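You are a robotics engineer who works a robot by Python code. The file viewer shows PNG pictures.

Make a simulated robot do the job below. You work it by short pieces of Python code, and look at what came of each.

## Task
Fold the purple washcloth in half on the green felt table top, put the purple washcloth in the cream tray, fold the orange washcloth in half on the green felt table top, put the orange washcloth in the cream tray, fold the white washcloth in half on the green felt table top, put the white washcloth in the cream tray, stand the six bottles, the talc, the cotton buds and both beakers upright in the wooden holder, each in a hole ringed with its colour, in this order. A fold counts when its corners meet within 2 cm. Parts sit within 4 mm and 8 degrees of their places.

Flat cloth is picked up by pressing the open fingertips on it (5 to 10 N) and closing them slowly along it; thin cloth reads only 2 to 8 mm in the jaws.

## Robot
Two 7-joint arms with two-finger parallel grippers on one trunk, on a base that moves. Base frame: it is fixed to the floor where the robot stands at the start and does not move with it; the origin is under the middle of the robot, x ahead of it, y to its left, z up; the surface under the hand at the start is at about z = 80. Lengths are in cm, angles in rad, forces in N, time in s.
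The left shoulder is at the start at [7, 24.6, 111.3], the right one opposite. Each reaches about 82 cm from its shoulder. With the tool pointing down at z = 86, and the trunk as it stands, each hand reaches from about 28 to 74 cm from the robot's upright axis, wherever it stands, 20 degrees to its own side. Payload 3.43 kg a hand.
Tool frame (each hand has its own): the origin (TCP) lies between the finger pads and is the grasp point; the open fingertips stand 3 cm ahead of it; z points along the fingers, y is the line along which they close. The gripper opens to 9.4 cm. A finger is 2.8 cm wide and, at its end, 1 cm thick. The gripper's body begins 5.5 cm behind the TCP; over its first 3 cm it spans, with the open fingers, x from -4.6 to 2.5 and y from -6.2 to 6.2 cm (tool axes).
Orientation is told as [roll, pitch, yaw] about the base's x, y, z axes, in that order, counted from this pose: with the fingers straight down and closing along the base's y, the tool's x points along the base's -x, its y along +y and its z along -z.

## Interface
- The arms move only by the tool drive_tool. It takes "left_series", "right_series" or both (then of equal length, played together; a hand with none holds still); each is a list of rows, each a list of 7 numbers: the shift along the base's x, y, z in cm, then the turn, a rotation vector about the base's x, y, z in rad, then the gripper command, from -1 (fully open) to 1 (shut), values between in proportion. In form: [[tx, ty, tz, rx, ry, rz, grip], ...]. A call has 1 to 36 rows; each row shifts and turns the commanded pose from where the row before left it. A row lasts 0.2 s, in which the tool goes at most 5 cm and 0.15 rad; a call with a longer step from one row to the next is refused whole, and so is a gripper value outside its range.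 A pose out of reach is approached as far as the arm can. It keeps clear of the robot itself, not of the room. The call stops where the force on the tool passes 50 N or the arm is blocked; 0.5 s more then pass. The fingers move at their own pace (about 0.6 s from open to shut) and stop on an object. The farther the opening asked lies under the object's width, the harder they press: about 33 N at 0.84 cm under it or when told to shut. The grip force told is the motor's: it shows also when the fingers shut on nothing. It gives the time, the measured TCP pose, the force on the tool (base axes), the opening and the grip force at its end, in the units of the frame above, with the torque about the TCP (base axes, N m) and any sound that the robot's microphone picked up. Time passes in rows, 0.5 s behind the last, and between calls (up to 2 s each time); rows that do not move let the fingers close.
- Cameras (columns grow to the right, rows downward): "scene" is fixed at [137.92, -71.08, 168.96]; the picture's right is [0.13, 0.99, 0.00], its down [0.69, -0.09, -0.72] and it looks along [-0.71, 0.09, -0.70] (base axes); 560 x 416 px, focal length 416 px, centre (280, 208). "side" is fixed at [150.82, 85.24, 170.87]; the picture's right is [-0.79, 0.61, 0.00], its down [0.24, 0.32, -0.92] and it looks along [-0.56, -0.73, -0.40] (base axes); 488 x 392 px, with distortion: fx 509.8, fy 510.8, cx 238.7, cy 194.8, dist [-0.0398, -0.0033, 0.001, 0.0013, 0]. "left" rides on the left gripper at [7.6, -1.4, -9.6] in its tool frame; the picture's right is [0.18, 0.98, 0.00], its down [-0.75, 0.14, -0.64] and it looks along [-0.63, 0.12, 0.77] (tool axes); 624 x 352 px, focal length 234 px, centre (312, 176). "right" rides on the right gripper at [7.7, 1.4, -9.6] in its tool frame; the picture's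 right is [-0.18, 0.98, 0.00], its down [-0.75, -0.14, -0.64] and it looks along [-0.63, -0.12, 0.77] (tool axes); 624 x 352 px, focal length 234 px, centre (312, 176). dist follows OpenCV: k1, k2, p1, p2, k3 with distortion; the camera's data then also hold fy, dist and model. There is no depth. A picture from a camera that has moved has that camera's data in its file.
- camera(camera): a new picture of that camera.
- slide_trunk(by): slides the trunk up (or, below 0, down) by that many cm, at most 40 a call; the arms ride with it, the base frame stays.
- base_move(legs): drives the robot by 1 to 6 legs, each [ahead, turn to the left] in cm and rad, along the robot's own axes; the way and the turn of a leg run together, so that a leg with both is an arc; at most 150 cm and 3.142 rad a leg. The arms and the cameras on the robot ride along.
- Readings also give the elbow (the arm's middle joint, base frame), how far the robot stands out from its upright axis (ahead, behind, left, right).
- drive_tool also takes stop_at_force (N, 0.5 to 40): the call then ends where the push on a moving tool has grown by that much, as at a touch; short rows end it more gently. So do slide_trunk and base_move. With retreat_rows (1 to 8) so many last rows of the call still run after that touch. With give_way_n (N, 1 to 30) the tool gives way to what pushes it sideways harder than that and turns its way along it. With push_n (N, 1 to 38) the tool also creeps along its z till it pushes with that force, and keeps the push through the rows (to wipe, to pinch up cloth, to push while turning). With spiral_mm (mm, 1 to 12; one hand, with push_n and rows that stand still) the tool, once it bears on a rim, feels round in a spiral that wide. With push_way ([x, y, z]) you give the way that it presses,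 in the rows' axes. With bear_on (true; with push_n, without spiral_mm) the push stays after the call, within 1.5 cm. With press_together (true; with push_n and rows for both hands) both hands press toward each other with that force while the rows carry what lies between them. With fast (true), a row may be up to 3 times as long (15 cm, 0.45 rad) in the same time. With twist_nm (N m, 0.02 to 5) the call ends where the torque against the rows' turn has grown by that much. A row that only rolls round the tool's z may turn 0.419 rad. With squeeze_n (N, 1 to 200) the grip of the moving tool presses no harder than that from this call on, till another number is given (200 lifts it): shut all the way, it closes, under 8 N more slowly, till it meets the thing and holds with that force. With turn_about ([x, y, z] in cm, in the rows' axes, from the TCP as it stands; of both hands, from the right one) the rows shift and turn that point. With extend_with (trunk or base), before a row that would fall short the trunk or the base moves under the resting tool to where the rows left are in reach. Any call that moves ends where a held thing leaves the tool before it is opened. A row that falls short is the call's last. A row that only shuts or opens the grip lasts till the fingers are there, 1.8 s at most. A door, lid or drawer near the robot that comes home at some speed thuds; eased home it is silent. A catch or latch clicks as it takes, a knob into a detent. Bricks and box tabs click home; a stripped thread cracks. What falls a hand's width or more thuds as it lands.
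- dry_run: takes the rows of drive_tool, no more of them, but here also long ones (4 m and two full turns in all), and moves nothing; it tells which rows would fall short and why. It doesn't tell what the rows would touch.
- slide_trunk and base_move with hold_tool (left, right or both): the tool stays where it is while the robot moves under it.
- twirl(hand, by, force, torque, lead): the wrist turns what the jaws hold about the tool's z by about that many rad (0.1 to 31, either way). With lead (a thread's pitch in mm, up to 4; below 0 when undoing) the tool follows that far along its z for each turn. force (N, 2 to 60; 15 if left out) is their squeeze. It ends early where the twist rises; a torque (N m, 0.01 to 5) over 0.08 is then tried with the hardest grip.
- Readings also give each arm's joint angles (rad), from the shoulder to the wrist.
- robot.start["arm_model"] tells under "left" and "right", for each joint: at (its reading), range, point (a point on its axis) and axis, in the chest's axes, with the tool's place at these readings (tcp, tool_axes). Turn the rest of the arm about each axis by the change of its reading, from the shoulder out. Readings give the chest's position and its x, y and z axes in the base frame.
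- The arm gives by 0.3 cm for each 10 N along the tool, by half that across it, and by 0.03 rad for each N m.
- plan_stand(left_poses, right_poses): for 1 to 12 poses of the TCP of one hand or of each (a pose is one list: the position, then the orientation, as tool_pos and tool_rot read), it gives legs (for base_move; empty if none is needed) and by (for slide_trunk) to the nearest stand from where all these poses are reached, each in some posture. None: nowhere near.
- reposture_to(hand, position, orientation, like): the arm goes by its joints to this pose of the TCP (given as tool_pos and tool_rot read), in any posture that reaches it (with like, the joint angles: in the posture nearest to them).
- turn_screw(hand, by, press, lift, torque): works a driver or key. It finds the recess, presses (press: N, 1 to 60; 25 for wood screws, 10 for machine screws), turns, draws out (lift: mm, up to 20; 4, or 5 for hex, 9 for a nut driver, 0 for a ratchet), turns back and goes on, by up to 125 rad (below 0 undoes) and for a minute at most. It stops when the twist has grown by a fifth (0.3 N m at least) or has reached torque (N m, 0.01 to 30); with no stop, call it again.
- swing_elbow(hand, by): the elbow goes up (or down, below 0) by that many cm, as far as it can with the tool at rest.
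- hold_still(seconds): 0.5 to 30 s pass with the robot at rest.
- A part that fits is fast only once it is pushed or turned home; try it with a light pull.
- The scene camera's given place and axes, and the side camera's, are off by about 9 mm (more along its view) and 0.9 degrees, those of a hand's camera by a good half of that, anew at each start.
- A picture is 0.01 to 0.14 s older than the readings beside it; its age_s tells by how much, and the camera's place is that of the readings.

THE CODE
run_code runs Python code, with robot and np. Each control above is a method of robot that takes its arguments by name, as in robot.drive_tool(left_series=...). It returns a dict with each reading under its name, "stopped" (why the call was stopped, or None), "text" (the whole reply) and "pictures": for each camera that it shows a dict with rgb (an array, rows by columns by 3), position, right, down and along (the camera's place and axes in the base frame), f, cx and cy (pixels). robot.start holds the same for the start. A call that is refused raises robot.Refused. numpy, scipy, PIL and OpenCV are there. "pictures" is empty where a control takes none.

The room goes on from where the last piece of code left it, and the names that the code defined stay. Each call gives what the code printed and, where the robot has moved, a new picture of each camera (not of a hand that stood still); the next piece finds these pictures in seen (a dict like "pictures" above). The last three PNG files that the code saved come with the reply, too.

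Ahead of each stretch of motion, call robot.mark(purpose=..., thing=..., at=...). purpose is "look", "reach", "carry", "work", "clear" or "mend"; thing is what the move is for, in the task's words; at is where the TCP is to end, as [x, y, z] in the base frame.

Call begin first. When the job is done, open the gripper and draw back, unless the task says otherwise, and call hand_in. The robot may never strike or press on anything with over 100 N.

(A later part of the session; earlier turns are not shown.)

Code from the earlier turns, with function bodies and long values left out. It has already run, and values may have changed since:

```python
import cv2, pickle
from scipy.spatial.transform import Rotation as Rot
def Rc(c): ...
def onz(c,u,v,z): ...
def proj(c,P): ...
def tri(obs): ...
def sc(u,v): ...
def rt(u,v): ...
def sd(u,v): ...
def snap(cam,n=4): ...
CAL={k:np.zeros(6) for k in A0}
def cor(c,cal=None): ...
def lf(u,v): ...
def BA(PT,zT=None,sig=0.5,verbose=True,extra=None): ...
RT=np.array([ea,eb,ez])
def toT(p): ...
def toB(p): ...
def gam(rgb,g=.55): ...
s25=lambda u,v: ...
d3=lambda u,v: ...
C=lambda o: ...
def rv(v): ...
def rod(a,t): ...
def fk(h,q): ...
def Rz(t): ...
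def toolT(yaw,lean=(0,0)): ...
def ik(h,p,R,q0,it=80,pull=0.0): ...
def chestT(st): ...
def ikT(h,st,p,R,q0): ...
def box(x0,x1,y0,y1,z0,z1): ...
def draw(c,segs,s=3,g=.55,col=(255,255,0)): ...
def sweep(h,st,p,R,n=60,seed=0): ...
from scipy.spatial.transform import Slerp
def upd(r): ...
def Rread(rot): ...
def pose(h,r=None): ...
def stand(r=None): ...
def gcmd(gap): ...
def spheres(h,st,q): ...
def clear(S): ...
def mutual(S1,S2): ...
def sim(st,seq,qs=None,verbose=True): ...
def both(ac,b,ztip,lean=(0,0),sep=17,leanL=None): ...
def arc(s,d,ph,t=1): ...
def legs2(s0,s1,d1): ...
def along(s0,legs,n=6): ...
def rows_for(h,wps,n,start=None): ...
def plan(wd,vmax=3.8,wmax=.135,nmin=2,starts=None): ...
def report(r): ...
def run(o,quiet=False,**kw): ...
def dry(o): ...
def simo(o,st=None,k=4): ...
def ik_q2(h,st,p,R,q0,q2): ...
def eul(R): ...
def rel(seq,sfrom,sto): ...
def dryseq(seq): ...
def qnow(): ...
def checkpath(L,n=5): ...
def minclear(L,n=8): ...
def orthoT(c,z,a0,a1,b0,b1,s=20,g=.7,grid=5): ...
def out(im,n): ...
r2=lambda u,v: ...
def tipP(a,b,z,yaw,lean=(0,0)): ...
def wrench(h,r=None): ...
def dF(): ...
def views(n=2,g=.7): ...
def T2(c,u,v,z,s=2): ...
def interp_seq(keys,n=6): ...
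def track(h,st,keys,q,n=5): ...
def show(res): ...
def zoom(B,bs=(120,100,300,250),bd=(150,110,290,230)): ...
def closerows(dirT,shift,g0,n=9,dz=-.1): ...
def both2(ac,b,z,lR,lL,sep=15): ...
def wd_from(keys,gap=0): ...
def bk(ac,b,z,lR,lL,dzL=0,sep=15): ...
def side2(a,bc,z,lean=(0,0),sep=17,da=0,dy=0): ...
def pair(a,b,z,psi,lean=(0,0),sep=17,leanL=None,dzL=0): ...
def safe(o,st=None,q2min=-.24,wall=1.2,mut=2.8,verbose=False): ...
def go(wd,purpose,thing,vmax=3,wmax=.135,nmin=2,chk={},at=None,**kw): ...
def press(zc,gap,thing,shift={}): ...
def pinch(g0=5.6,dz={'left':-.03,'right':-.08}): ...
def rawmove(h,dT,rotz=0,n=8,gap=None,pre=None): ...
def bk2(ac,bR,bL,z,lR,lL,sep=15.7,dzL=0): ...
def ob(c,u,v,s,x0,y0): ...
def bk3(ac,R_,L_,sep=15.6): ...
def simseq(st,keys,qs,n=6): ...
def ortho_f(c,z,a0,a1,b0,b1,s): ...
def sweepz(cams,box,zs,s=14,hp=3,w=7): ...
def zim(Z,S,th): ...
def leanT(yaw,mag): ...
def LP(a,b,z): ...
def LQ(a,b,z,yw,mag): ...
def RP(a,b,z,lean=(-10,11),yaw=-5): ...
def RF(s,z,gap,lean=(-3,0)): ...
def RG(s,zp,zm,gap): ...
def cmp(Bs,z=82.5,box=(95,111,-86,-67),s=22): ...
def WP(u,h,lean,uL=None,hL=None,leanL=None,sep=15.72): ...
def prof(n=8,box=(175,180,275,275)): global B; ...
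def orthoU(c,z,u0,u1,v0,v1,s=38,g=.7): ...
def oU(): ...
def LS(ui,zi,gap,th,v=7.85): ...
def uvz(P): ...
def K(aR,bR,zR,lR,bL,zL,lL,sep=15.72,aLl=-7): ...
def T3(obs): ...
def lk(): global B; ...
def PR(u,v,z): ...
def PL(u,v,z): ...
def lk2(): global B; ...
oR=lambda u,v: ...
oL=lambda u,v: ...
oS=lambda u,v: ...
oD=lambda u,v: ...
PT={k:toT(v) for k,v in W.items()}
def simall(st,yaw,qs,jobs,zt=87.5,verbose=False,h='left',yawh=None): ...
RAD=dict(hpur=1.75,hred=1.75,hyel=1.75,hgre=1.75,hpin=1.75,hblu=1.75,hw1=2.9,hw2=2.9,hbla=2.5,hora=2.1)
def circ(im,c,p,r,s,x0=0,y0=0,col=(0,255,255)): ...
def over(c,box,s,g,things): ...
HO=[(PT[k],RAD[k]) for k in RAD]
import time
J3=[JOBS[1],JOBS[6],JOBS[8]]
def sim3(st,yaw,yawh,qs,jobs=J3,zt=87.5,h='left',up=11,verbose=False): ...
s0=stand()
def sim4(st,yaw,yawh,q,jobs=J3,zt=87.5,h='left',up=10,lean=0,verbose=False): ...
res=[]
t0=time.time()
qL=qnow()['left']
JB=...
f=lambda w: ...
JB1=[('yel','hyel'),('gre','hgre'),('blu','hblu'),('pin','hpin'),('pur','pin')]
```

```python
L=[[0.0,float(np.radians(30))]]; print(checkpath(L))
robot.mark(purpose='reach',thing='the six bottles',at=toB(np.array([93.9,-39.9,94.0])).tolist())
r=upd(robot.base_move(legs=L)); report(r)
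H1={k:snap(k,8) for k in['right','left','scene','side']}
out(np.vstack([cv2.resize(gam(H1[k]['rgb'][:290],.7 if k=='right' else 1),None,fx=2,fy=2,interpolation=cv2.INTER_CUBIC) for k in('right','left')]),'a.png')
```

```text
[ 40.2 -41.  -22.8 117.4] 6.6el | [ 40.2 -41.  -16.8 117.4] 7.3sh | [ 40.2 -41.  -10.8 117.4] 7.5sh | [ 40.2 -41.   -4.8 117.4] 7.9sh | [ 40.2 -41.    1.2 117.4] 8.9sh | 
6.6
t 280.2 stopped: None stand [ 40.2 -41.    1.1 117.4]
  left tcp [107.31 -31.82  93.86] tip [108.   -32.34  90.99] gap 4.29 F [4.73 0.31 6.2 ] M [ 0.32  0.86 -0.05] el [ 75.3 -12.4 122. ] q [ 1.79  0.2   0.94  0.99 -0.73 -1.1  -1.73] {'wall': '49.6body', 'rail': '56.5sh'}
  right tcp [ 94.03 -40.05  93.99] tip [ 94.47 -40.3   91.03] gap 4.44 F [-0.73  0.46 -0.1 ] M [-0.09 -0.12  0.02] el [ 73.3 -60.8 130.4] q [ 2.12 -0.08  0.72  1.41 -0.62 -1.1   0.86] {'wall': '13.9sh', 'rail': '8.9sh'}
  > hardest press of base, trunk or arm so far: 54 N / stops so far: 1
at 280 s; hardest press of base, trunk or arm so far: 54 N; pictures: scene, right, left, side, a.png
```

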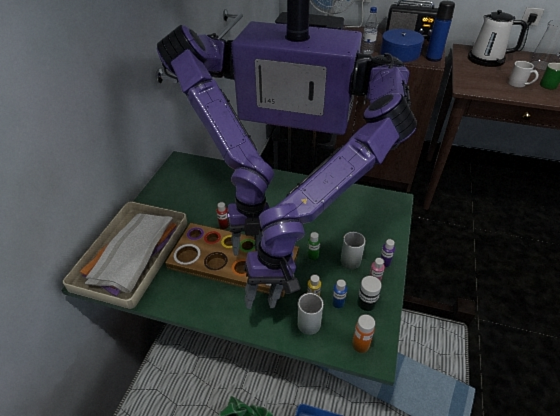

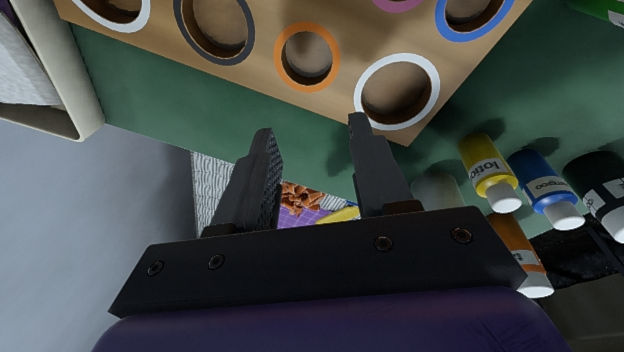

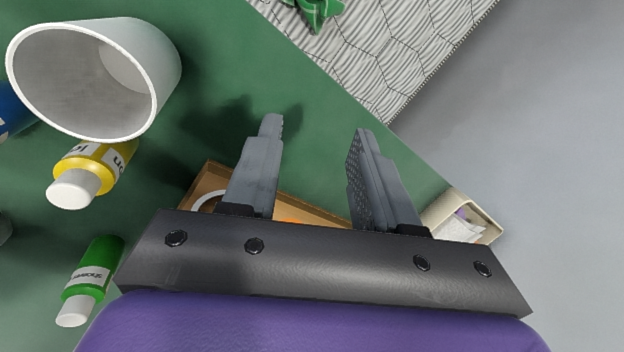

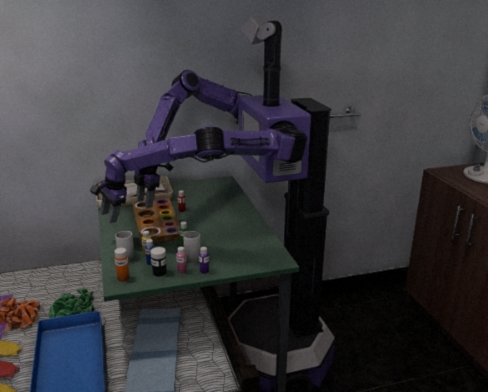

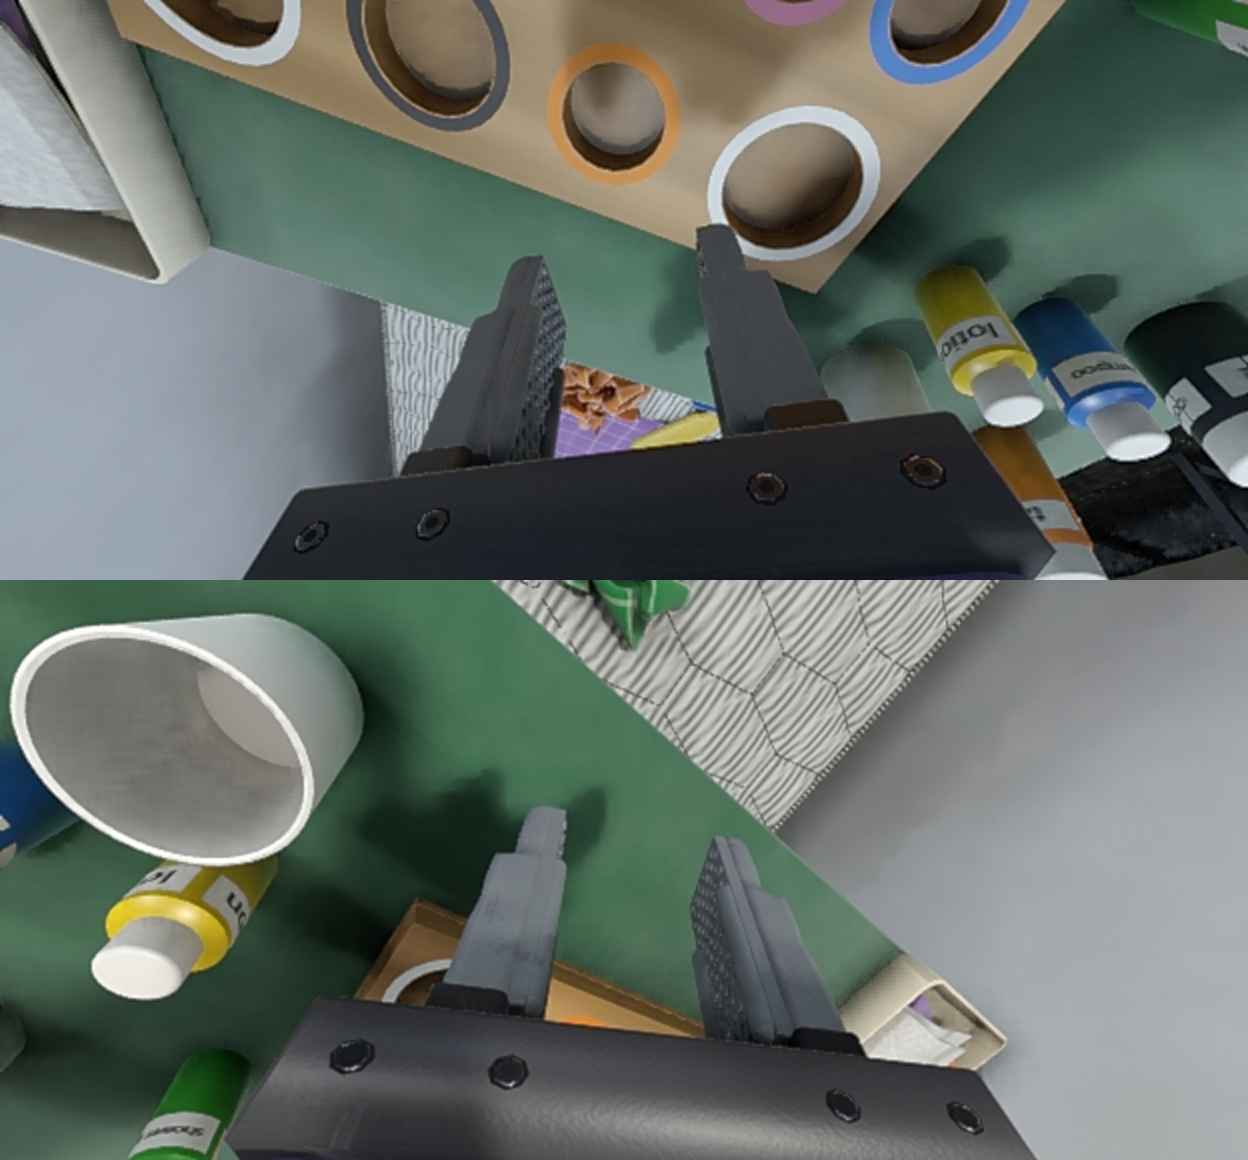

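```python
def bottle(k): p=PT[k]; return [((p[0],p[1],80.22),1.55),((p[0],p[1],86.4),1.55),((p[0],p[1],88.7),1.0)]
def beaker(k): p=PT[k]; return [((p[0],p[1],80.22),2.6),((p[0],p[1],89.2),2.8)]
TH_=HO+sum([bottle(k) for k in('red','yel','gre','blu','pin','pur')],[])+beaker('bk1')+beaker('bk2')
out(over(H1['right'],(260,0,624,250),4,.65,TH_),'a.png'); out(over(H1['left'],(0,0,260,340),4,1,TH_),'b.png')
print({k:list(globals()[k].keys()) if isinstance(globals()[k],dict) else type(globals()[k]) for k in ['A0','A7','A8','A9','Bw2','Bw8','Bw9','Bm7']})
```

```text
{'A0': ['scene', 'side', 'right', 'left'], 'A7': ['right', 'left', 'scene', 'side'], 'A8': ['right', 'left', 'scene'], 'A9': ['right', 'left', 'scene', 'side'], 'Bw2': ['right', 'left', 'scene', 'side'], 'Bw8': ['right', 'left', 'scene', 'side'], 'Bw9': ['right', 'left', 'scene', 'side'], 'Bm7': ['right', 'left', 'scene', 'side']}
at 280 s; hardest press of base, trunk or arm so far: 54 N; pictures: a.png, b.png
```

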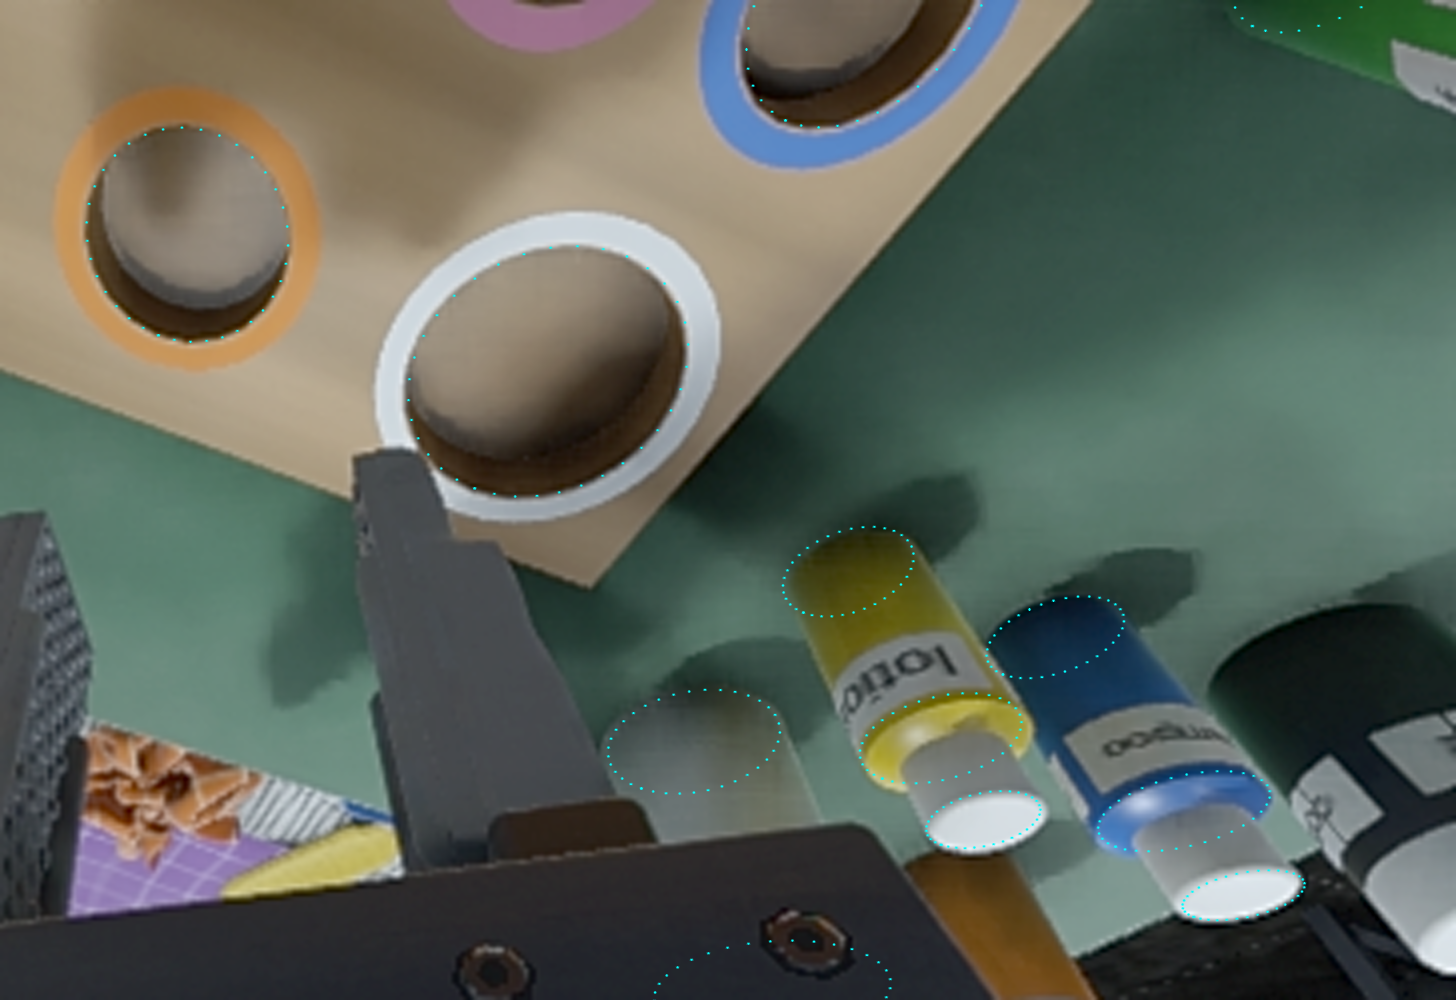

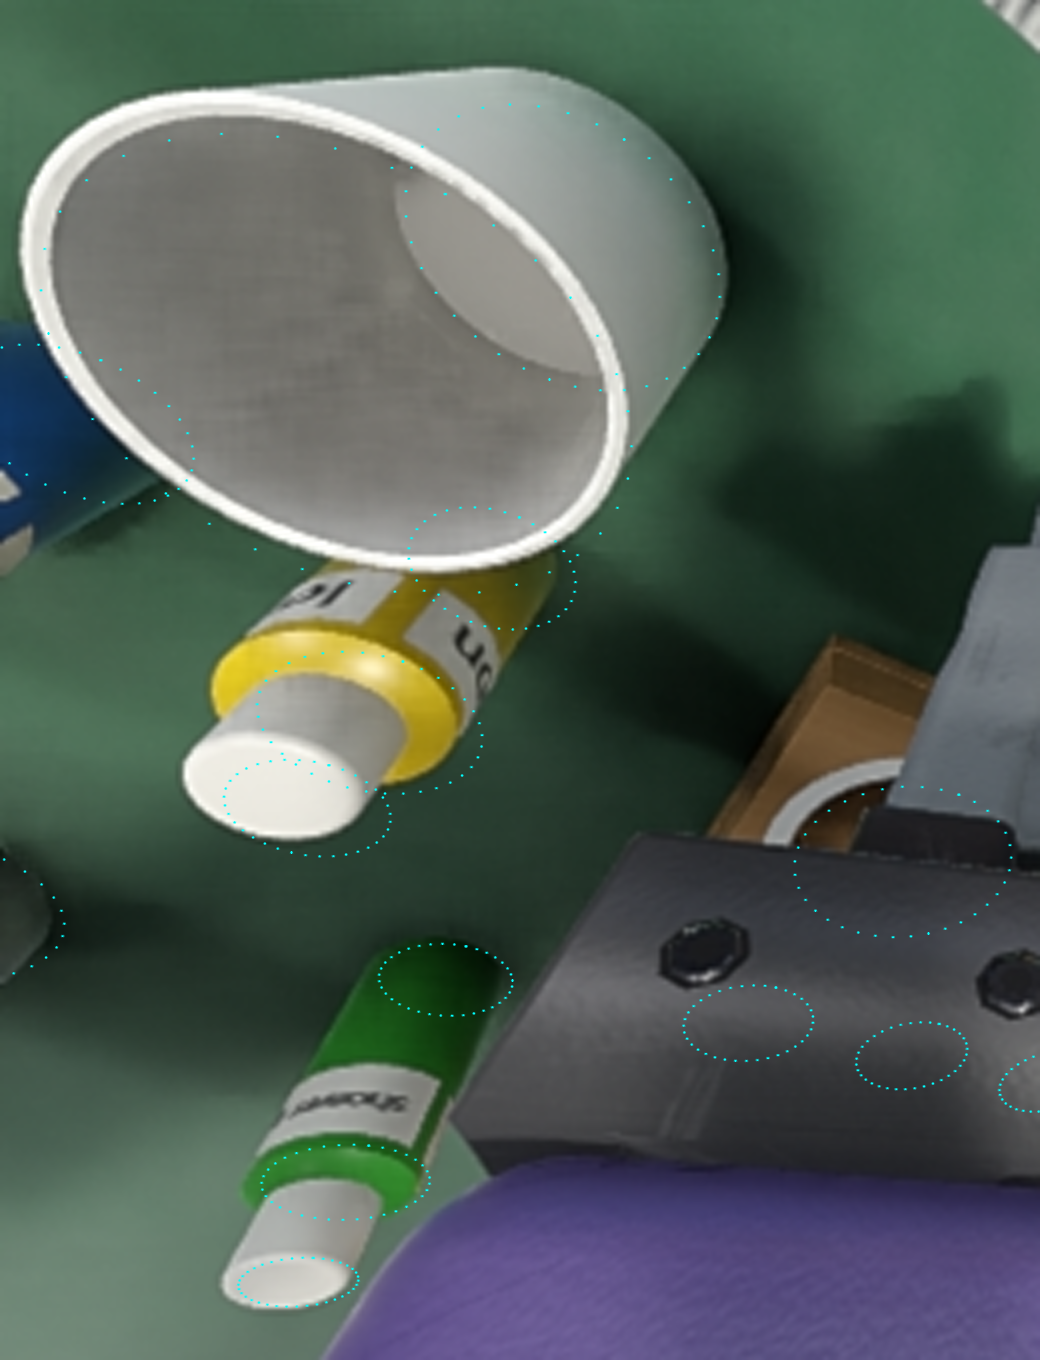

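```python
from scipy.optimize import least_squares
from scipy.ndimage import map_coordinates
def gmask(name,u,v):
    "True where the hand itself may hide the scene"
    uu=u if name=='right' else 640-u
    return (v>228-(uu-200)*.075-4)&(uu>100)&(uu<545) | (v>105)&(uu>195)&(uu<435) | (v>280)
def ringpts(c0,k,cal=None,n=48):
    c=cor(c0,cal); p=PT[k]; R=RAD[k]; rs=np.arange(R-.75,R+1.35,.02); th=np.linspace(0,2*np.pi,n,endpoint=False)
    P=np.stack([p[0]+np.outer(np.cos(th),rs),p[1]+np.outer(np.sin(th),rs),np.full((n,len(rs)),p[2])],-1).reshape(-1,3)@RT
    if ((P-c['position'])@c['along']).min()<3: return []
    uv=proj(c,P).reshape(n,len(rs),2); H,Wd=c['rgb'].shape[:2]
    ok=((uv[...,0]>1)&(uv[...,0]<Wd-2)&(uv[...,1]>1)&(uv[...,1]<H-2)&~gmask(c['name'],uv[...,0],uv[...,1])).all(1)
    if ok.sum()<n*.4: return []
    im=np.stack([map_coordinates(c['rgb'][...,j].astype(float),[uv[...,1],uv[...,0]],order=1) for j in range(3)],-1)
    ch=im/(im.sum(-1,keepdims=True)+1e-6); i0=int((.75+.36)/.02)
    cr=np.median(ch[ok][:,i0-5:i0+5].reshape(-1,3),0); cw=np.median(ch[ok][:,-10:].reshape(-1,3),0); d=cr-cw
    if np.linalg.norm(d)<.03: return []
    o=[]
    for i in np.where(ok)[0]:
        t=(ch[i]-cw)@d/(d@d); off=np.linalg.norm(ch[i]-cw-np.outer(t,d),axis=1)/np.linalg.norm(d)
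        good=(t>.7)&(off<.4); idx=np.where(good)[0]
        if len(idx)<10: continue
        runs=np.split(idx,np.where(np.diff(idx)>1)[0]+1); rn=max(runs,key=len); j=rn[-1]
        lo=im[i,max(rn[0],j-14):j-3].mean(0) if j-3>rn[0] else im[i,j]
        e=min(j+16,len(rs)-1)
        if e-j<12 or abs(t[e-3:e+1].mean())>.35: continue
        hi=im[i,e-3:e+1].mean(0); s=(im[i,j-6:e]-lo)@(hi-lo)/((hi-lo)@(hi-lo)); m=np.where(s>.5)[0]
        if len(m)==0 or m[0]==0: continue
        m=m[0]; x=j-6+m-1+(.5-s[m-1])/(s[m]-s[m-1]); o.append([np.interp(x,np.arange(len(rs)),uv[i,:,a]) for a in(0,1)])
    return np.array(o)
def backT(c,uv,z):
    d=np.c_[(uv[:,0]-c['cx'])/c['f'],(uv[:,1]-c['cy'])/c['f'],np.ones(len(uv))]@Rc(c); p=np.array(c['position'])
    return (p+d*((z-p[2])/d[:,2])[:,None])@RT.T
def cfit(P,r=None):
    f=least_squares(lambda x:np.hypot(P[:,0]-x[0],P[:,1]-x[1])-(r or x[2]),[*P[:,:2].mean(0),2.5],loss='soft_l1',f_scale=.03); return f.x,np.median(np.abs(f.fun))
SN={k:globals()[k] for k in list(globals()) if (k[:2] in('Bw','Bm') and k[2:].isdigit()) or (k[0] in 'AH' and k[1:].isdigit() and isinstance(globals()[k],dict))}
OBS=[]
for nm,Sx in SN.items():
    for h in('right','left'):
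        if h not in Sx: continue
        row=[]
        for k in RAD:
            if np.linalg.norm(toT(Sx[h]['position'])-PT[k])>42: continue
            uv=ringpts(Sx[h],k)
            if len(uv)>=20:
                x,e=cfit(backT(cor(Sx[h]),uv,82.6))
                if e<.04: OBS.append((nm,h,k,uv)); row.append('%s(%d) %.2f %.2f r%.2f'%(k,len(uv),x[0]-PT[k][0],x[1]-PT[k][1],x[2]))
        if row: print(nm,h,np.round(toT(Sx[h]['position'])),'; '.join(row))
```

```text
A3 right [ 68. -66. 113.] hpur(35) 0.03 -0.08 r2.37; hred(48) 0.05 -0.10 r2.37; hyel(48) 0.01 -0.10 r2.39; hgre(28) -0.01 -0.13 r2.35; hw1(27) 0.01 -0.07 r3.59
A3 left [ 99. -65. 114.] hpur(43) 0.22 0.10 r2.40; hred(48) 0.25 0.11 r2.38; hyel(48) 0.22 0.15 r2.41; hw1(37) 0.24 0.08 r3.61; hbla(26) 0.32 0.07 r3.19
A4 right [ 79. -65. 101.] hpur(41) 0.06 -0.05 r2.38; hred(34) 0.07 -0.08 r2.37; hw1(26) 0.03 -0.03 r3.58; hbla(41) 0.06 -0.12 r3.16
A4 left [109. -64. 102.] hyel(22) 0.05 0.17 r2.47; hbla(29) 0.24 0.12 r3.20
A5 left [ 90. -34. 109.] hgre(29) 0.17 0.11 r2.36; hpin(44) 0.23 0.12 r2.41; hblu(48) 0.22 0.13 r2.39; hw1(31) 0.15 0.13 r3.61; hbla(46) 0.24 0.07 r3.16; hora(23) 0.16 0.10 r2.79
A6 right [ 73. -64. 107.] hpur(39) 0.05 -0.05 r2.38; hred(48) 0.07 -0.06 r2.37; hyel(48) 0.04 -0.07 r2.39; hw1(21) 0.03 -0.05 r3.60; hbla(47) 0.06 -0.09 r3.16
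A6 left [104. -63. 109.] hpur(25) 0.21 0.11 r2.40; hred(42) 0.24 0.12 r2.38; hyel(41) 0.19 0.16 r2.42; hgre(34) 0.19 0.19 r2.39; hw1(34) 0.24 0.07 r3.62; hbla(48) 0.31 0.08 r3.19
Bm0 right [ 73. -64. 107.] hpur(39) 0.06 -0.04 r2.38; hred(48) 0.07 -0.06 r2.37; hyel(48) 0.03 -0.06 r2.39; hw1(21) 0.03 -0.03 r3.60; hbla(47) 0.07 -0.08 r3.16
Bm1 right [ 73. -64. 107.] hpur(39) 0.06 -0.04 r2.38; hred(48) 0.07 -0.06 r2.37; hyel(48) 0.03 -0.06 r2.39; hw1(21) 0.04 -0.04 r3.61; hbla(45) 0.07 -0.09 r3.16
Bm2 right [ 73. -64. 107.] hpur(39) 0.06 -0.04 r2.38; hred(48) 0.07 -0.06 r2.37; hyel(48) 0.03 -0.06 r2.39; hw1(21) 0.04 -0.04 r3.60; hbla(45) 0.07 -0.09 r3.16
Bm3 right [ 73. -64. 107.] hpur(39) 0.05 -0.05 r2.38; hred(47) 0.06 -0.06 r2.37; hyel(48) 0.02 -0.06 r2.39; hw1(21) 0.02 -0.03 r3.59; hbla(46) 0.06 -0.09 r3.16
Bm4 right [ 73. -64. 107.] hpur(39) 0.06 -0.05 r2.38; hred(48) 0.07 -0.07 r2.37; hyel(48) 0.04 -0.07 r2.39; hw1(21) 0.04 -0.05 r3.60; hbla(48) 0.06 -0.10 r3.16
Bm4 left [103. -61. 109.] hred(48) 0.22 0.12 r2.38; hyel(42) 0.18 0.16 r2.42; hgre(45) 0.17 0.20 r2.39; hw1(30) 0.22 0.06 r3.63; hbla(48) 0.29 0.08 r3.19
Bm5 right [ 76. -63.  94.] hpur(31) 0.02 -0.05 r2.37; hred(32) 0.04 -0.10 r2.37; hbla(24) 0.00 -0.14 r3.15
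Bm5 left [103. -61. 109.] hred(48) 0.23 0.11 r2.38; hyel(44) 0.19 0.15 r2.42; hgre(45) 0.18 0.18 r2.38; hw1(32) 0.22 0.06 r3.62; hbla(48) 0.30 0.07 r3.18
Bm6 right [ 74. -64. 102.] hpur(41) 0.04 -0.05 r2.38; hred(48) 0.05 -0.07 r2.37; hyel(25) 0.02 -0.08 r2.38; hw1(26) 0.00 -0.03 r3.59; hbla(48) 0.04 -0.11 r3.16
Bm6 left [103. -61. 109.] hred(48) 0.23 0.11 r2.38; hyel(44) 0.19 0.15 r2.42; hgre(45) 0.18 0.18 r2.39; hw1(31) 0.23 0.07 r3.62; hbla(48) 0.30 0.07 r3.18
A7 right [ 81. -46. 102.] hgre(26) 0.05 -0.06 r2.37; hpin(32) 0.11 -0.07 r2.39; hblu(40) 0.07 -0.10 r2.37; hw1(43) 0.06 0.03 r3.58; hw2(28) 0.06 -0.07 r3.59; hbla(31) 0.11 -0.05 r3.16
A7 left [105. -31. 109.] hblu(43) 0.16 0.18 r2.40; hw2(25) 0.23 0.15 r3.64
Bm7 left [105. -31. 109.] hblu(43) 0.16 0.19 r2.39; hw2(25) 0.23 0.15 r3.64
Bm8 left [105. -31. 109.] hblu(43) 0.15 0.18 r2.39; hw2(25) 0.22 0.15 r3.63
Bm9 left [105. -31. 109.] hblu(43) 0.16 0.19 r2.39; hw2(25) 0.23 0.15 r3.63
Bm10 left [105. -31. 109.] hblu(43) 0.15 0.19 r2.40; hw2(25) 0.23 0.15 r3.63
Bm11 left [105. -31. 109.] hblu(43) 0.13 0.18 r2.39; hw2(25) 0.21 0.14 r3.64
H0 right [ 79. -64. 103.] hpur(38) 0.05 -0.06 r2.38; hred(32) 0.07 -0.09 r2.37; hyel(20) 0.03 -0.09 r2.38; hbla(48) 0.06 -0.12 r3.16
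H0 left [109. -63. 104.] hgre(37) 0.12 0.26 r2.40; hbla(35) 0.28 0.10 r3.20
A8 right [ 79. -51. 107.] hred(40) 0.06 -0.02 r2.36; hyel(48) 0.02 -0.04 r2.38; hgre(26) -0.01 -0.08 r2.35; hw1(42) 0.01 0.01 r3.59
A8 left [102. -29. 108.] hw2(28) 0.19 0.17 r3.62
A9 right [ 60. -32. 108.] hpin(25) 0.01 -0.02 r2.41; hblu(48) -0.02 -0.03 r2.37; hw2(29) -0.01 -0.01 r3.60
Bw2 right [ 64. -32. 105.] hblu(33) -0.03 -0.05 r2.38
Bw8 right [ 57. -33. 112.] hpin(48) 0.10 -0.04 r2.41; hblu(30) 0.06 -0.06 r2.37
Bw10 right [ 68. -65. 113.] hpur(38) 0.05 -0.07 r2.37; hred(48) 0.06 -0.09 r2.37; hyel(48) 0.03 -0.08 r2.39; hgre(24) 0.02 -0.11 r2.35; hw1(31) 0.04 -0.07 r3.61
Bw10 left [ 99. -65. 114.] hpur(48) 0.24 0.10 r2.40; hred(48) 0.27 0.11 r2.38; hyel(48) 0.24 0.15 r2.41; hgre(21) 0.24 0.16 r2.38; hw1(39) 0.25 0.07 r3.61; hbla(26) 0.33 0.06 r3.18
H1 right [ 85. -42. 103.] hblu(24) 0.07 -0.07 r2.38; hw2(27) 0.06 -0.04 r3.58; hbla(30) 0.11 -0.01 r3.16; hora(31) 0.00 -0.01 r2.77
at 280 s; hardest press of base, trunk or arm so far: 54 N; pictures: none, as the robot has not moved
```

```python
TP1={h:pose(h) for h in('left','right')}
SC0={'right':[(155,268),(216,261),(383,244),(461,235)],'left':[(176,238),(254,245),(422,262),(482,269)]}
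tiles=[]
for h in SC0:
    tiles.append(np.hstack([cv2.resize(gam(H1[h]['rgb'][v-15:v+15,u-15:u+15],.45),None,fx=10,fy=10,interpolation=cv2.INTER_CUBIC) for u,v in SC0[h]]))
out(np.vstack(tiles),'a.png')
out(np.vstack([cv2.resize(gam(H1[h]['rgb'][100:170,240:400],.55),None,fx=8,fy=8,interpolation=cv2.INTER_CUBIC) for h in SC0]),'b.png')
for h in SC0:
    c=H1[h]; p,R=TP1[h]; print(h,R.T@(toT(c['position'])-p),R.T@(toT(cor(c)['position'])-p),c['f'],c['cx'],c['cy'],np.round(CAL[h],4))
```

```text
right [ 7.71  1.38 -9.7 ] [ 7.61  1.39 -9.66] 233.9 312.0 176.0 [ 0.04  0.05  0.09 -0.    0.   -0.  ]
left [ 7.61 -1.45 -9.71] [ 7.66 -1.61 -9.69] 233.9 312.0 176.0 [-0.14 -0.08 -0.03 -0.    0.   -0.  ]
at 280 s; hardest press of base, trunk or arm so far: 54 N; pictures: a.png, b.png
```

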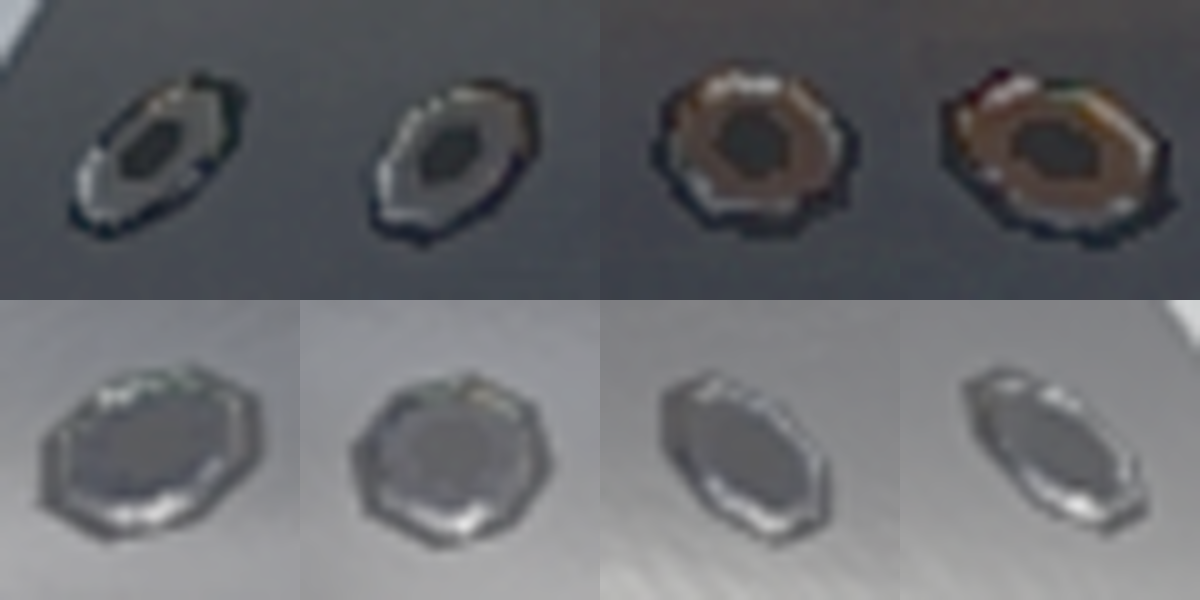

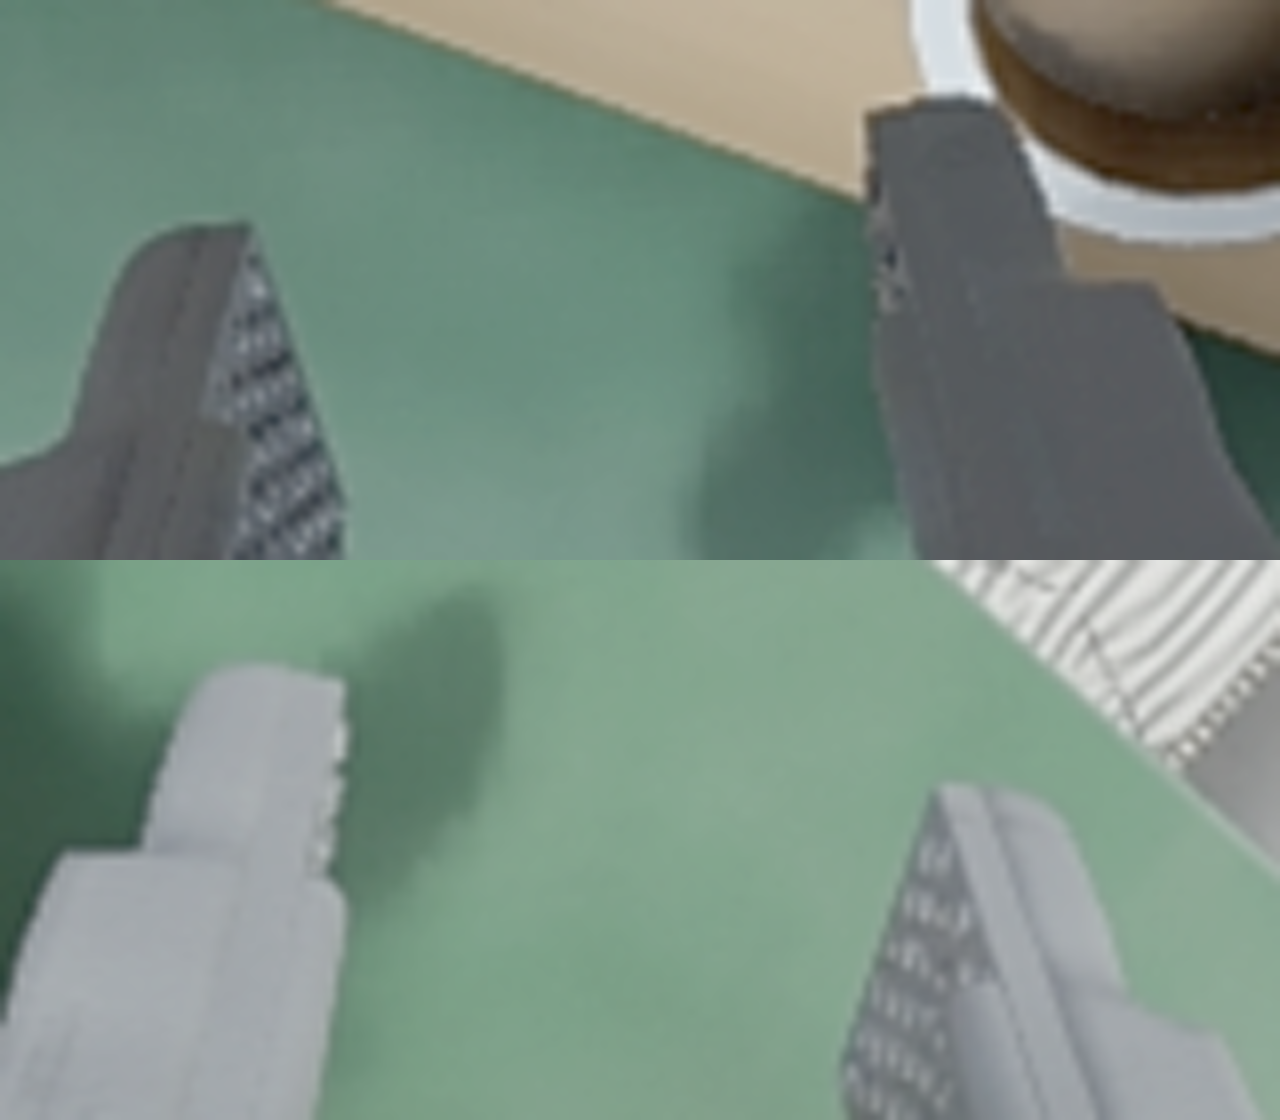

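```python
off={'right':[(150,149),(148,154),(153,144),(156,149)],'left':[(150,148),(152,153),(147,154),(159,148)]}
SC={h:np.array([(u-15+(x+.5)/10-.5,v-15+(y+.5)/10-.5) for (u,v),(x,y) in zip(SC0[h],off[h])]) for h in SC0}
FT={h:np.array([(240+(x+.5)/8-.5,100+(y+.5)/8-.5) for x,y in v]) for h,v in {'right':[(250,222),(866,114)],'left':[(346,123),(936,226)]}.items()}
G1={'right':4.44,'left':4.29}
use=['A3','A4','A5','A6','Bm5','Bm6','A7','H0','A8','A9','Bw2','Bw8','H1']
CLS=dict(hpur=0,hred=0,hyel=0,hgre=0,hpin=0,hblu=0,hw1=1,hw2=1,hbla=2,hora=3); HK=list(RAD)
def bundle(OB,extra=[]):
    pics=sorted({(o[0],o[1]) for o in OB}|{(o[0],o[1]) for o in extra}); n0=12+20+4+1+6
    def un(x):
        return {'right':x[:6],'left':x[6:12]},x[12:32].reshape(10,2),x[32:36],x[36],x[37:43],x[n0:].reshape(-1,6)
    def cam(nm,h,cal,dp):
        return cor(SN[nm][h],{h:cal[h]+dp[pics.index((nm,h))]})
    def res(x):
        cal,hc,rr,z,g,dp=un(x); o=[]; cs={k:cam(*k,cal,dp) for k in pics}
        for nm,h,k,uv in OB:
            c=cs[nm,h]; P=backT(c,uv[::2],z); d=np.linalg.norm(P-toT(c['position']),axis=1)
            o.append((np.linalg.norm(P[:,:2]-hc[HK.index(k)],axis=1)-rr[CLS[k]])*c['f']/d/.5)
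        for nm,h,P,uv in extra: o.append((proj(cs[nm,h],toB(P))[0]-uv)/1.0)
        for h in cal:
            c=cor(H1[h],cal); p,R=TP1[h]
            Q=np.array([[g[0],y,g[1]] for y in(-g[2],-g[3],g[3],g[2])]+[[g[4],s*G1[h]/2,g[5]] for s in(-1,1)])
            e=proj(c,(p+Q@R.T)@RT)-np.vstack([SC[h],FT[h]]); o.append((e/np.array([.4]*4+[.7]*2)[:,None]).ravel())
            o.append(cal[h]/np.array([.3]*3+[.007]*3))
        o.append((dp/np.array([.04]*3+[.0015]*3)).ravel()); o.append((hc-np.array([PT[k][:2] for k in HK])).ravel()/.3); o.append([(g[5]-3)/.15,(g[0]-2.5)/.3])
        return np.concatenate(o)
    x0=np.r_[CAL['right'],CAL['left'],np.array([PT[k][:2] for k in HK]).ravel(),2.38,3.6,3.17,2.78,82.6,2.5,-6.2,4,2.3,1,3,np.zeros(6*len(pics))]
    fz=least_squares(res,x0,loss='soft_l1',f_scale=1.5,x_scale='jac',max_nfev=25); return un(fz.x),fz,pics
t0=time.time(); (cal,hc,rr,zh,g,dp),fz,pics=bundle([o for o in OBS if o[0] in use]); print(time.time()-t0,np.sqrt(np.mean(fz.fun**2)))
np.set_printoptions(precision=3,suppress=True)
print(cal,rr,zh,g); print({k:np.round(hc[i],2).tolist() for i,k in enumerate(HK)}); print(np.abs(dp).max(0))
for h in cal:
    c=cor(H1[h],cal); p,R=TP1[h]; Q=np.array([[g[0],y,g[1]] for y in(-g[2],-g[3],g[3],g[2])]+[[g[4],s*G1[h]/2,g[5]] for s in(-1,1)])
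    print(h,np.round(proj(c,(p+Q@R.T)@RT)-np.vstack([SC[h],FT[h]]),1).tolist())
out(over(cor(H1['left'],cal),(0,0,260,340),4,1,TH_),'b.png')
```

```text
10.517401218414307 0.2384213421489224
{'right': array([ 0.019,  0.084,  0.095, -0.001,  0.002, -0.003]), 'left': array([-0.234,  0.015,  0.087, -0.004, -0.005, -0.004])} [2.388 3.608 3.174 2.785] 82.52174373149437 [ 2.578 -6.449  3.876  2.126  1.538  2.686]
{'hpur': [85.82, -59.5], 'hred': [85.83, -54.19], 'hyel': [85.84, -48.89], 'hgre': [85.84, -43.58], 'hpin': [85.88, -38.27], 'hblu': [85.88, -32.98], 'hw1': [93.43, -58.47], 'hw2': [93.49, -34.05], 'hbla': [93.44, -49.96], 'hora': [93.46, -42.36]}
[0.023 0.019 0.042 0.001 0.001 0.001]
right [[-0.0, 0.1], [0.1, 0.0], [-0.0, -0.1], [-0.1, -0.0], [0.2, -0.3], [-1.1, -0.1]]
left [[-0.2, -0.2], [0.0, 0.2], [0.2, 0.1], [-0.1, -0.2], [0.4, 0.4], [-0.3, -0.0]]
at 280 s; hardest press of base, trunk or arm so far: 54 N; pictures: b.png
```

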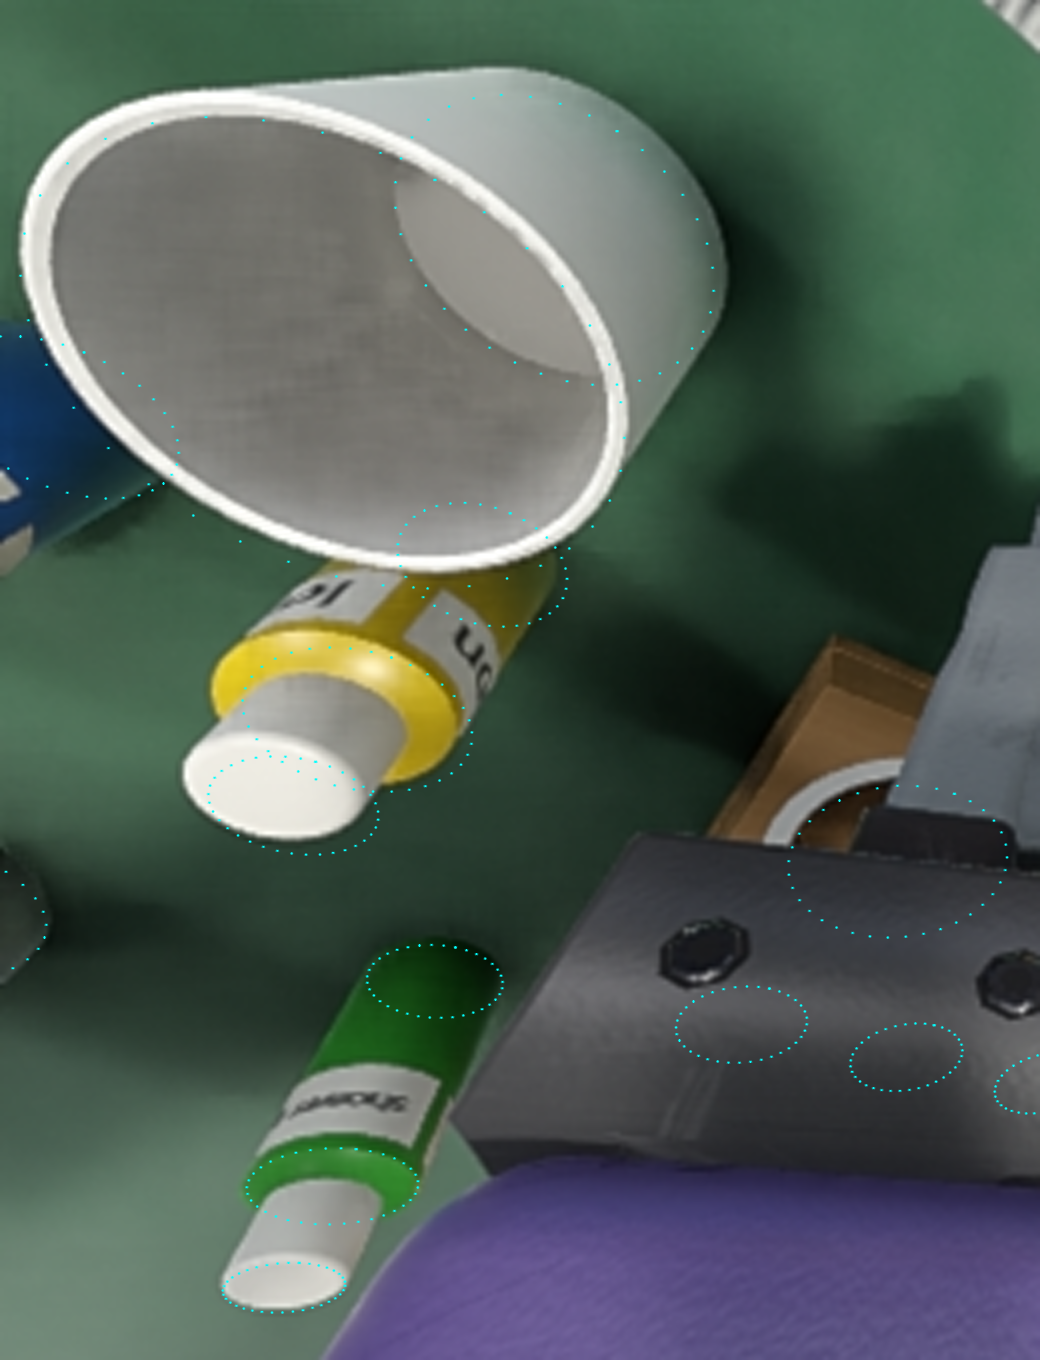

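```python
CAL['right'],CAL['left']=cal['right'].copy(),cal['left'].copy()
for i,k in enumerate(HK): PT[k]=np.array([*hc[i],zh])
from scipy.ndimage import gaussian_filter
def grads(c):
    if 'gx' not in c:
        im=(c['rgb'].astype(float)/255)**.7
        c['gx']=np.stack([gaussian_filter(im[...,j],.7,order=(0,1)) for j in range(3)]); c['gy']=np.stack([gaussian_filter(im[...,j],.7,order=(1,0)) for j in range(3)])
    return c['gx'],c['gy']
def curves(cp,p,sh):
    "outline of an upright thing at p=(a,b,zbase): sh=dict(top=[(h,r)],sides=[(h0,r0,h1,r1)],base=[(h,r)])"
    d=cp[:2]-p[:2]; D=np.linalg.norm(d); ph=np.arctan2(d[1],d[0]); o=[]
    for h,r in sh.get('top',[]):
        t=np.linspace(0,2*np.pi,33); o.append(np.c_[p[0]+r*np.cos(t),p[1]+r*np.sin(t),np.full(33,p[2]+h)])
    for h0,r0,h1,r1 in sh.get('sides',[]):
        if D>r0*1.15:
            for s in(-1,1):
                t=ph+s*np.arccos(r0/D); u=np.linspace(0,1,11); r=r0+(r1-r0)*u; o.append(np.c_[p[0]+r*np.cos(t),p[1]+r*np.sin(t),p[2]+h0+(h1-h0)*u])
    for h,r in sh.get('base',[]):
        if D>r*1.15:
            t=ph+np.linspace(-1,1,13)*np.arccos(r/D)*.9; o.append(np.c_[p[0]+r*np.cos(t),p[1]+r*np.sin(t),np.full(13,p[2]+h)])
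    return o
def escore(c,p,sh,mask=True):
    gx,gy=grads(c); cv=curves(toT(c['position']),np.array(p,float),sh); A=np.vstack([x[:-1] for x in cv]); Bq=np.vstack([x[1:] for x in cv])
    if ((A@RT-c['position'])@c['along']).min()<2: return 0,0
    u0,u1=proj(c,A@RT),proj(c,Bq@RT); m=(u0+u1)/2; t=u1-u0; t/=np.linalg.norm(t,axis=1)[:,None]+1e-9; H,Wd=gx.shape[1:]
    ok=(m[:,0]>1)&(m[:,0]<Wd-2)&(m[:,1]>1)&(m[:,1]<H-2)
    if mask and c['name'] in('left','right'): ok&=~gmask(c['name'],m[:,0],m[:,1])
    if ok.sum()<5: return 0,0
    m=m[ok]; t=t[ok]; gn=np.stack([map_coordinates(gx[j],m.T[::-1],order=1)*t[:,1]-map_coordinates(gy[j],m.T[::-1],order=1)*t[:,0] for j in range(3)])
    return np.sqrt(np.linalg.norm(gn,axis=0)).mean(),ok.mean()
def efit(cs,p0,sh,rng=.4,mask=True):
    p=np.array(p0,float)
    for r,n in((rng,11),(rng/4,7),(rng/12,5)):
        g_=np.linspace(-r,r,n); sc=[(sum(escore(c,p+[x,y,0],sh,mask)[0] for c in cs),x,y) for x in g_ for y in g_]; s,x,y=max(sc); p=p+[x,y,0]
    return p,s/len(cs)
def drawsh(im,c,p,sh,s,x0,y0):
    for cv in curves(toT(c['position']),np.array(p,float),sh):
        if ((cv@RT-c['position'])@c['along']).min()<1: continue
        for u,v in (proj(c,cv@RT)+.5-[x0,y0])*s-.5: cv2.circle(im,(int(np.clip(u,-999,9999)*16),int(np.clip(v,-999,9999)*16)),14,(255,0,255),-1,cv2.LINE_AA,4)
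def tile(c,p,sh,n=300,g=.7,hmax=9,rmax=2.2):
    uv=proj(c,np.array([[p[0]+x,p[1]+y,p[2]+z] for x in(-rmax,rmax) for y in(-rmax,rmax) for z in(0,hmax)])@RT); m=(uv.min(0)+uv.max(0))/2; w=(uv.max(0)-uv.min(0)).max(); s=n/w; x0,y0=m-w/2
    im=cv2.warpAffine(gam(c['rgb'],g),np.array([[s,0,(.5-x0)*s-.5],[0,s,(.5-y0)*s-.5]]),(n,n),flags=cv2.INTER_CUBIC); drawsh(im,c,p,sh,s,x0,y0); return im
def BOT(rb=1.55,rc=1.05,ht=8.48): return dict(top=[(ht,rc)],sides=[(.5,rb,6,rb),(7.1,rc,ht,rc)],base=[(0,rb)])
SN['H1']=H1; CS={(nm,h):cor(SN[nm][h]) for nm in use+['Bw9','Bw10','Bw7','Bw6','Bw5','Bw4','Bw3','Bw1','Bw0','A2','A1'] for h in('right','left') if h in SN[nm]}
for c in CS.values(): grads(c)
VIS={}
for k in('red','yel','gre','blu','pin','pur','bla','ora','bk1','bk2'):
    p=np.array([*PT[k][:2],80.22]); v=[(round(np.linalg.norm(toT(c['position'])-PT[k])),key) for key,c in CS.items() if escore(c,p,BOT())[1]>.75]
    VIS[k]=sorted(v)[:6]; print(k,VIS[k])
```

```text
red [(28, ('A3', 'right')), (29, ('Bw10', 'right')), (34, ('A3', 'left')), (35, ('Bw10', 'left')), (40, ('A2', 'left')), (44, ('A2', 'right'))]
yel [(21, ('H1', 'left')), (23, ('A7', 'left')), (31, ('A7', 'right')), (37, ('Bw2', 'right')), (38, ('Bw8', 'left')), (39, ('Bw9', 'left'))]
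gre [(23, ('A5', 'left')), (25, ('Bw2', 'right')), (27, ('A8', 'left')), (30, ('A9', 'right')), (31, ('A7', 'left')), (32, ('A8', 'right'))]
blu [(31, ('H1', 'right')), (36, ('Bw8', 'left')), (37, ('Bw9', 'left')), (38, ('Bw2', 'right')), (39, ('A9', 'left')), (39, ('Bw2', 'left'))]
pin [(28, ('Bw2', 'left')), (29, ('A9', 'left')), (48, ('A5', 'right')), (59, ('A1', 'left'))]
pur [(23, ('Bw2', 'left')), (24, ('A9', 'left')), (48, ('A1', 'right')), (49, ('A8', 'right')), (54, ('A1', 'left'))]
bla [(34, ('Bw2', 'left')), (65, ('A1', 'left'))]
ora [(46, ('A7', 'right')), (49, ('Bw2', 'right')), (73, ('A1', 'left'))]
bk1 [(28, ('Bw8', 'left')), (29, ('Bw9', 'left')), (33, ('Bw4', 'left')), (34, ('Bw4', 'right')), (40, ('A5', 'right')), (51, ('A1', 'right'))]
bk2 [(16, ('H1', 'left')), (43, ('Bw8', 'left')), (44, ('Bw9', 'left')), (47, ('Bw2', 'left')), (48, ('A9', 'left')), (48, ('A9', 'right'))]
at 280 s; hardest press of base, trunk or arm so far: 54 N; pictures: none, as the robot has not moved
```

```python
USE={'red':VIS['red'][:4],'yel':[(0,('H1','left')),(0,('H1','right')),(0,('A7','left')),(0,('A7','right'))],'gre':VIS['gre'][:4],'blu':VIS['blu'][:4],'pin':VIS['pin'][:3],'pur':VIS['pur'][:3]}
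cs=[CS[k] for _,k in USE['yel']]; p=np.array([*PT['yel'][:2],80.22]); best=[]
for rb in(1.5,1.55,1.6):
    for rc in(1.0,1.05,1.1):
        for ht in(8.3,8.4,8.5,8.6):
            if (rb!=1.55 and (rc!=1.05 or ht!=8.5)): continue
            q,s=efit(cs,p+[.15,0,0],BOT(rb,rc,ht),.2); best.append((round(s,4),rb,rc,ht,np.round(q[:2],2).tolist()))
for b_ in sorted(best)[::-1][:6]: print(b_)
_,rb,rc,ht,_=max(best); SHB=BOT(rb,rc,ht); rows=[]; IT={}
for k in USE:
    cs=[CS[x] for _,x in USE[k]]; q,s=efit(cs,[PT[k][0]+.1,PT[k][1],80.22],SHB); IT[k]=q
    print(k,np.round(q[:2],2),'was',np.round(PT[k][:2],2),round(s,3),[np.round(efit([c],q,SHB,.25)[0][:2]-q[:2],2).tolist() for c in cs])
    rows.append(np.vstack([tile(c,q,SHB,220) for c in (cs+cs)[:4]]))
out(np.hstack(rows),'a.png')
```

```text
(np.float64(0.334), 1.55, 1.05, 8.4, [96.15, -22.34])
(np.float64(0.331), 1.6, 1.05, 8.5, [96.18, -22.34])
(np.float64(0.3228), 1.55, 1.0, 8.4, [96.14, -22.35])
(np.float64(0.3224), 1.55, 1.05, 8.5, [96.2, -22.34])
(np.float64(0.3201), 1.55, 1.1, 8.4, [96.16, -22.34])
(np.float64(0.3188), 1.55, 1.0, 8.5, [96.16, -22.34])
red [ 78.38 -53.91] was [ 78.3  -53.84] 0.398 [[0.0, -0.01], [0.02, 0.0], [-0.03, 0.03], [0.0, 0.03]]
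yel [ 96.15 -22.28] was [ 95.96 -22.6 ] 0.346 [[-0.01, 0.0], [-0.05, -0.11], [0.05, -0.04], [-0.02, -0.04]]
gre [ 82.42 -25.57] was [ 82.29 -25.59] 0.347 [[-0.02, 0.0], [-0.05, -0.04], [0.06, 0.03], [0.01, -0.02]]
blu [ 95.77 -15.92] was [ 95.55 -16.01] 0.396 [[-0.07, -0.04], [0.08, -0.02], [0.08, -0.03], [-0.11, -0.09]]
pin [86.57 -7.86] was [86.26 -8.16] 0.395 [[0.03, -0.02], [0.01, 0.0], [-0.04, 0.01]]
pur [79.44 -5.89] was [79.21 -6.15] 0.341 [[0.0, 0.02], [-0.01, 0.01], [0.0, -0.21]]
at 280 s; hardest press of base, trunk or arm so far: 54 N; pictures: a.png
```

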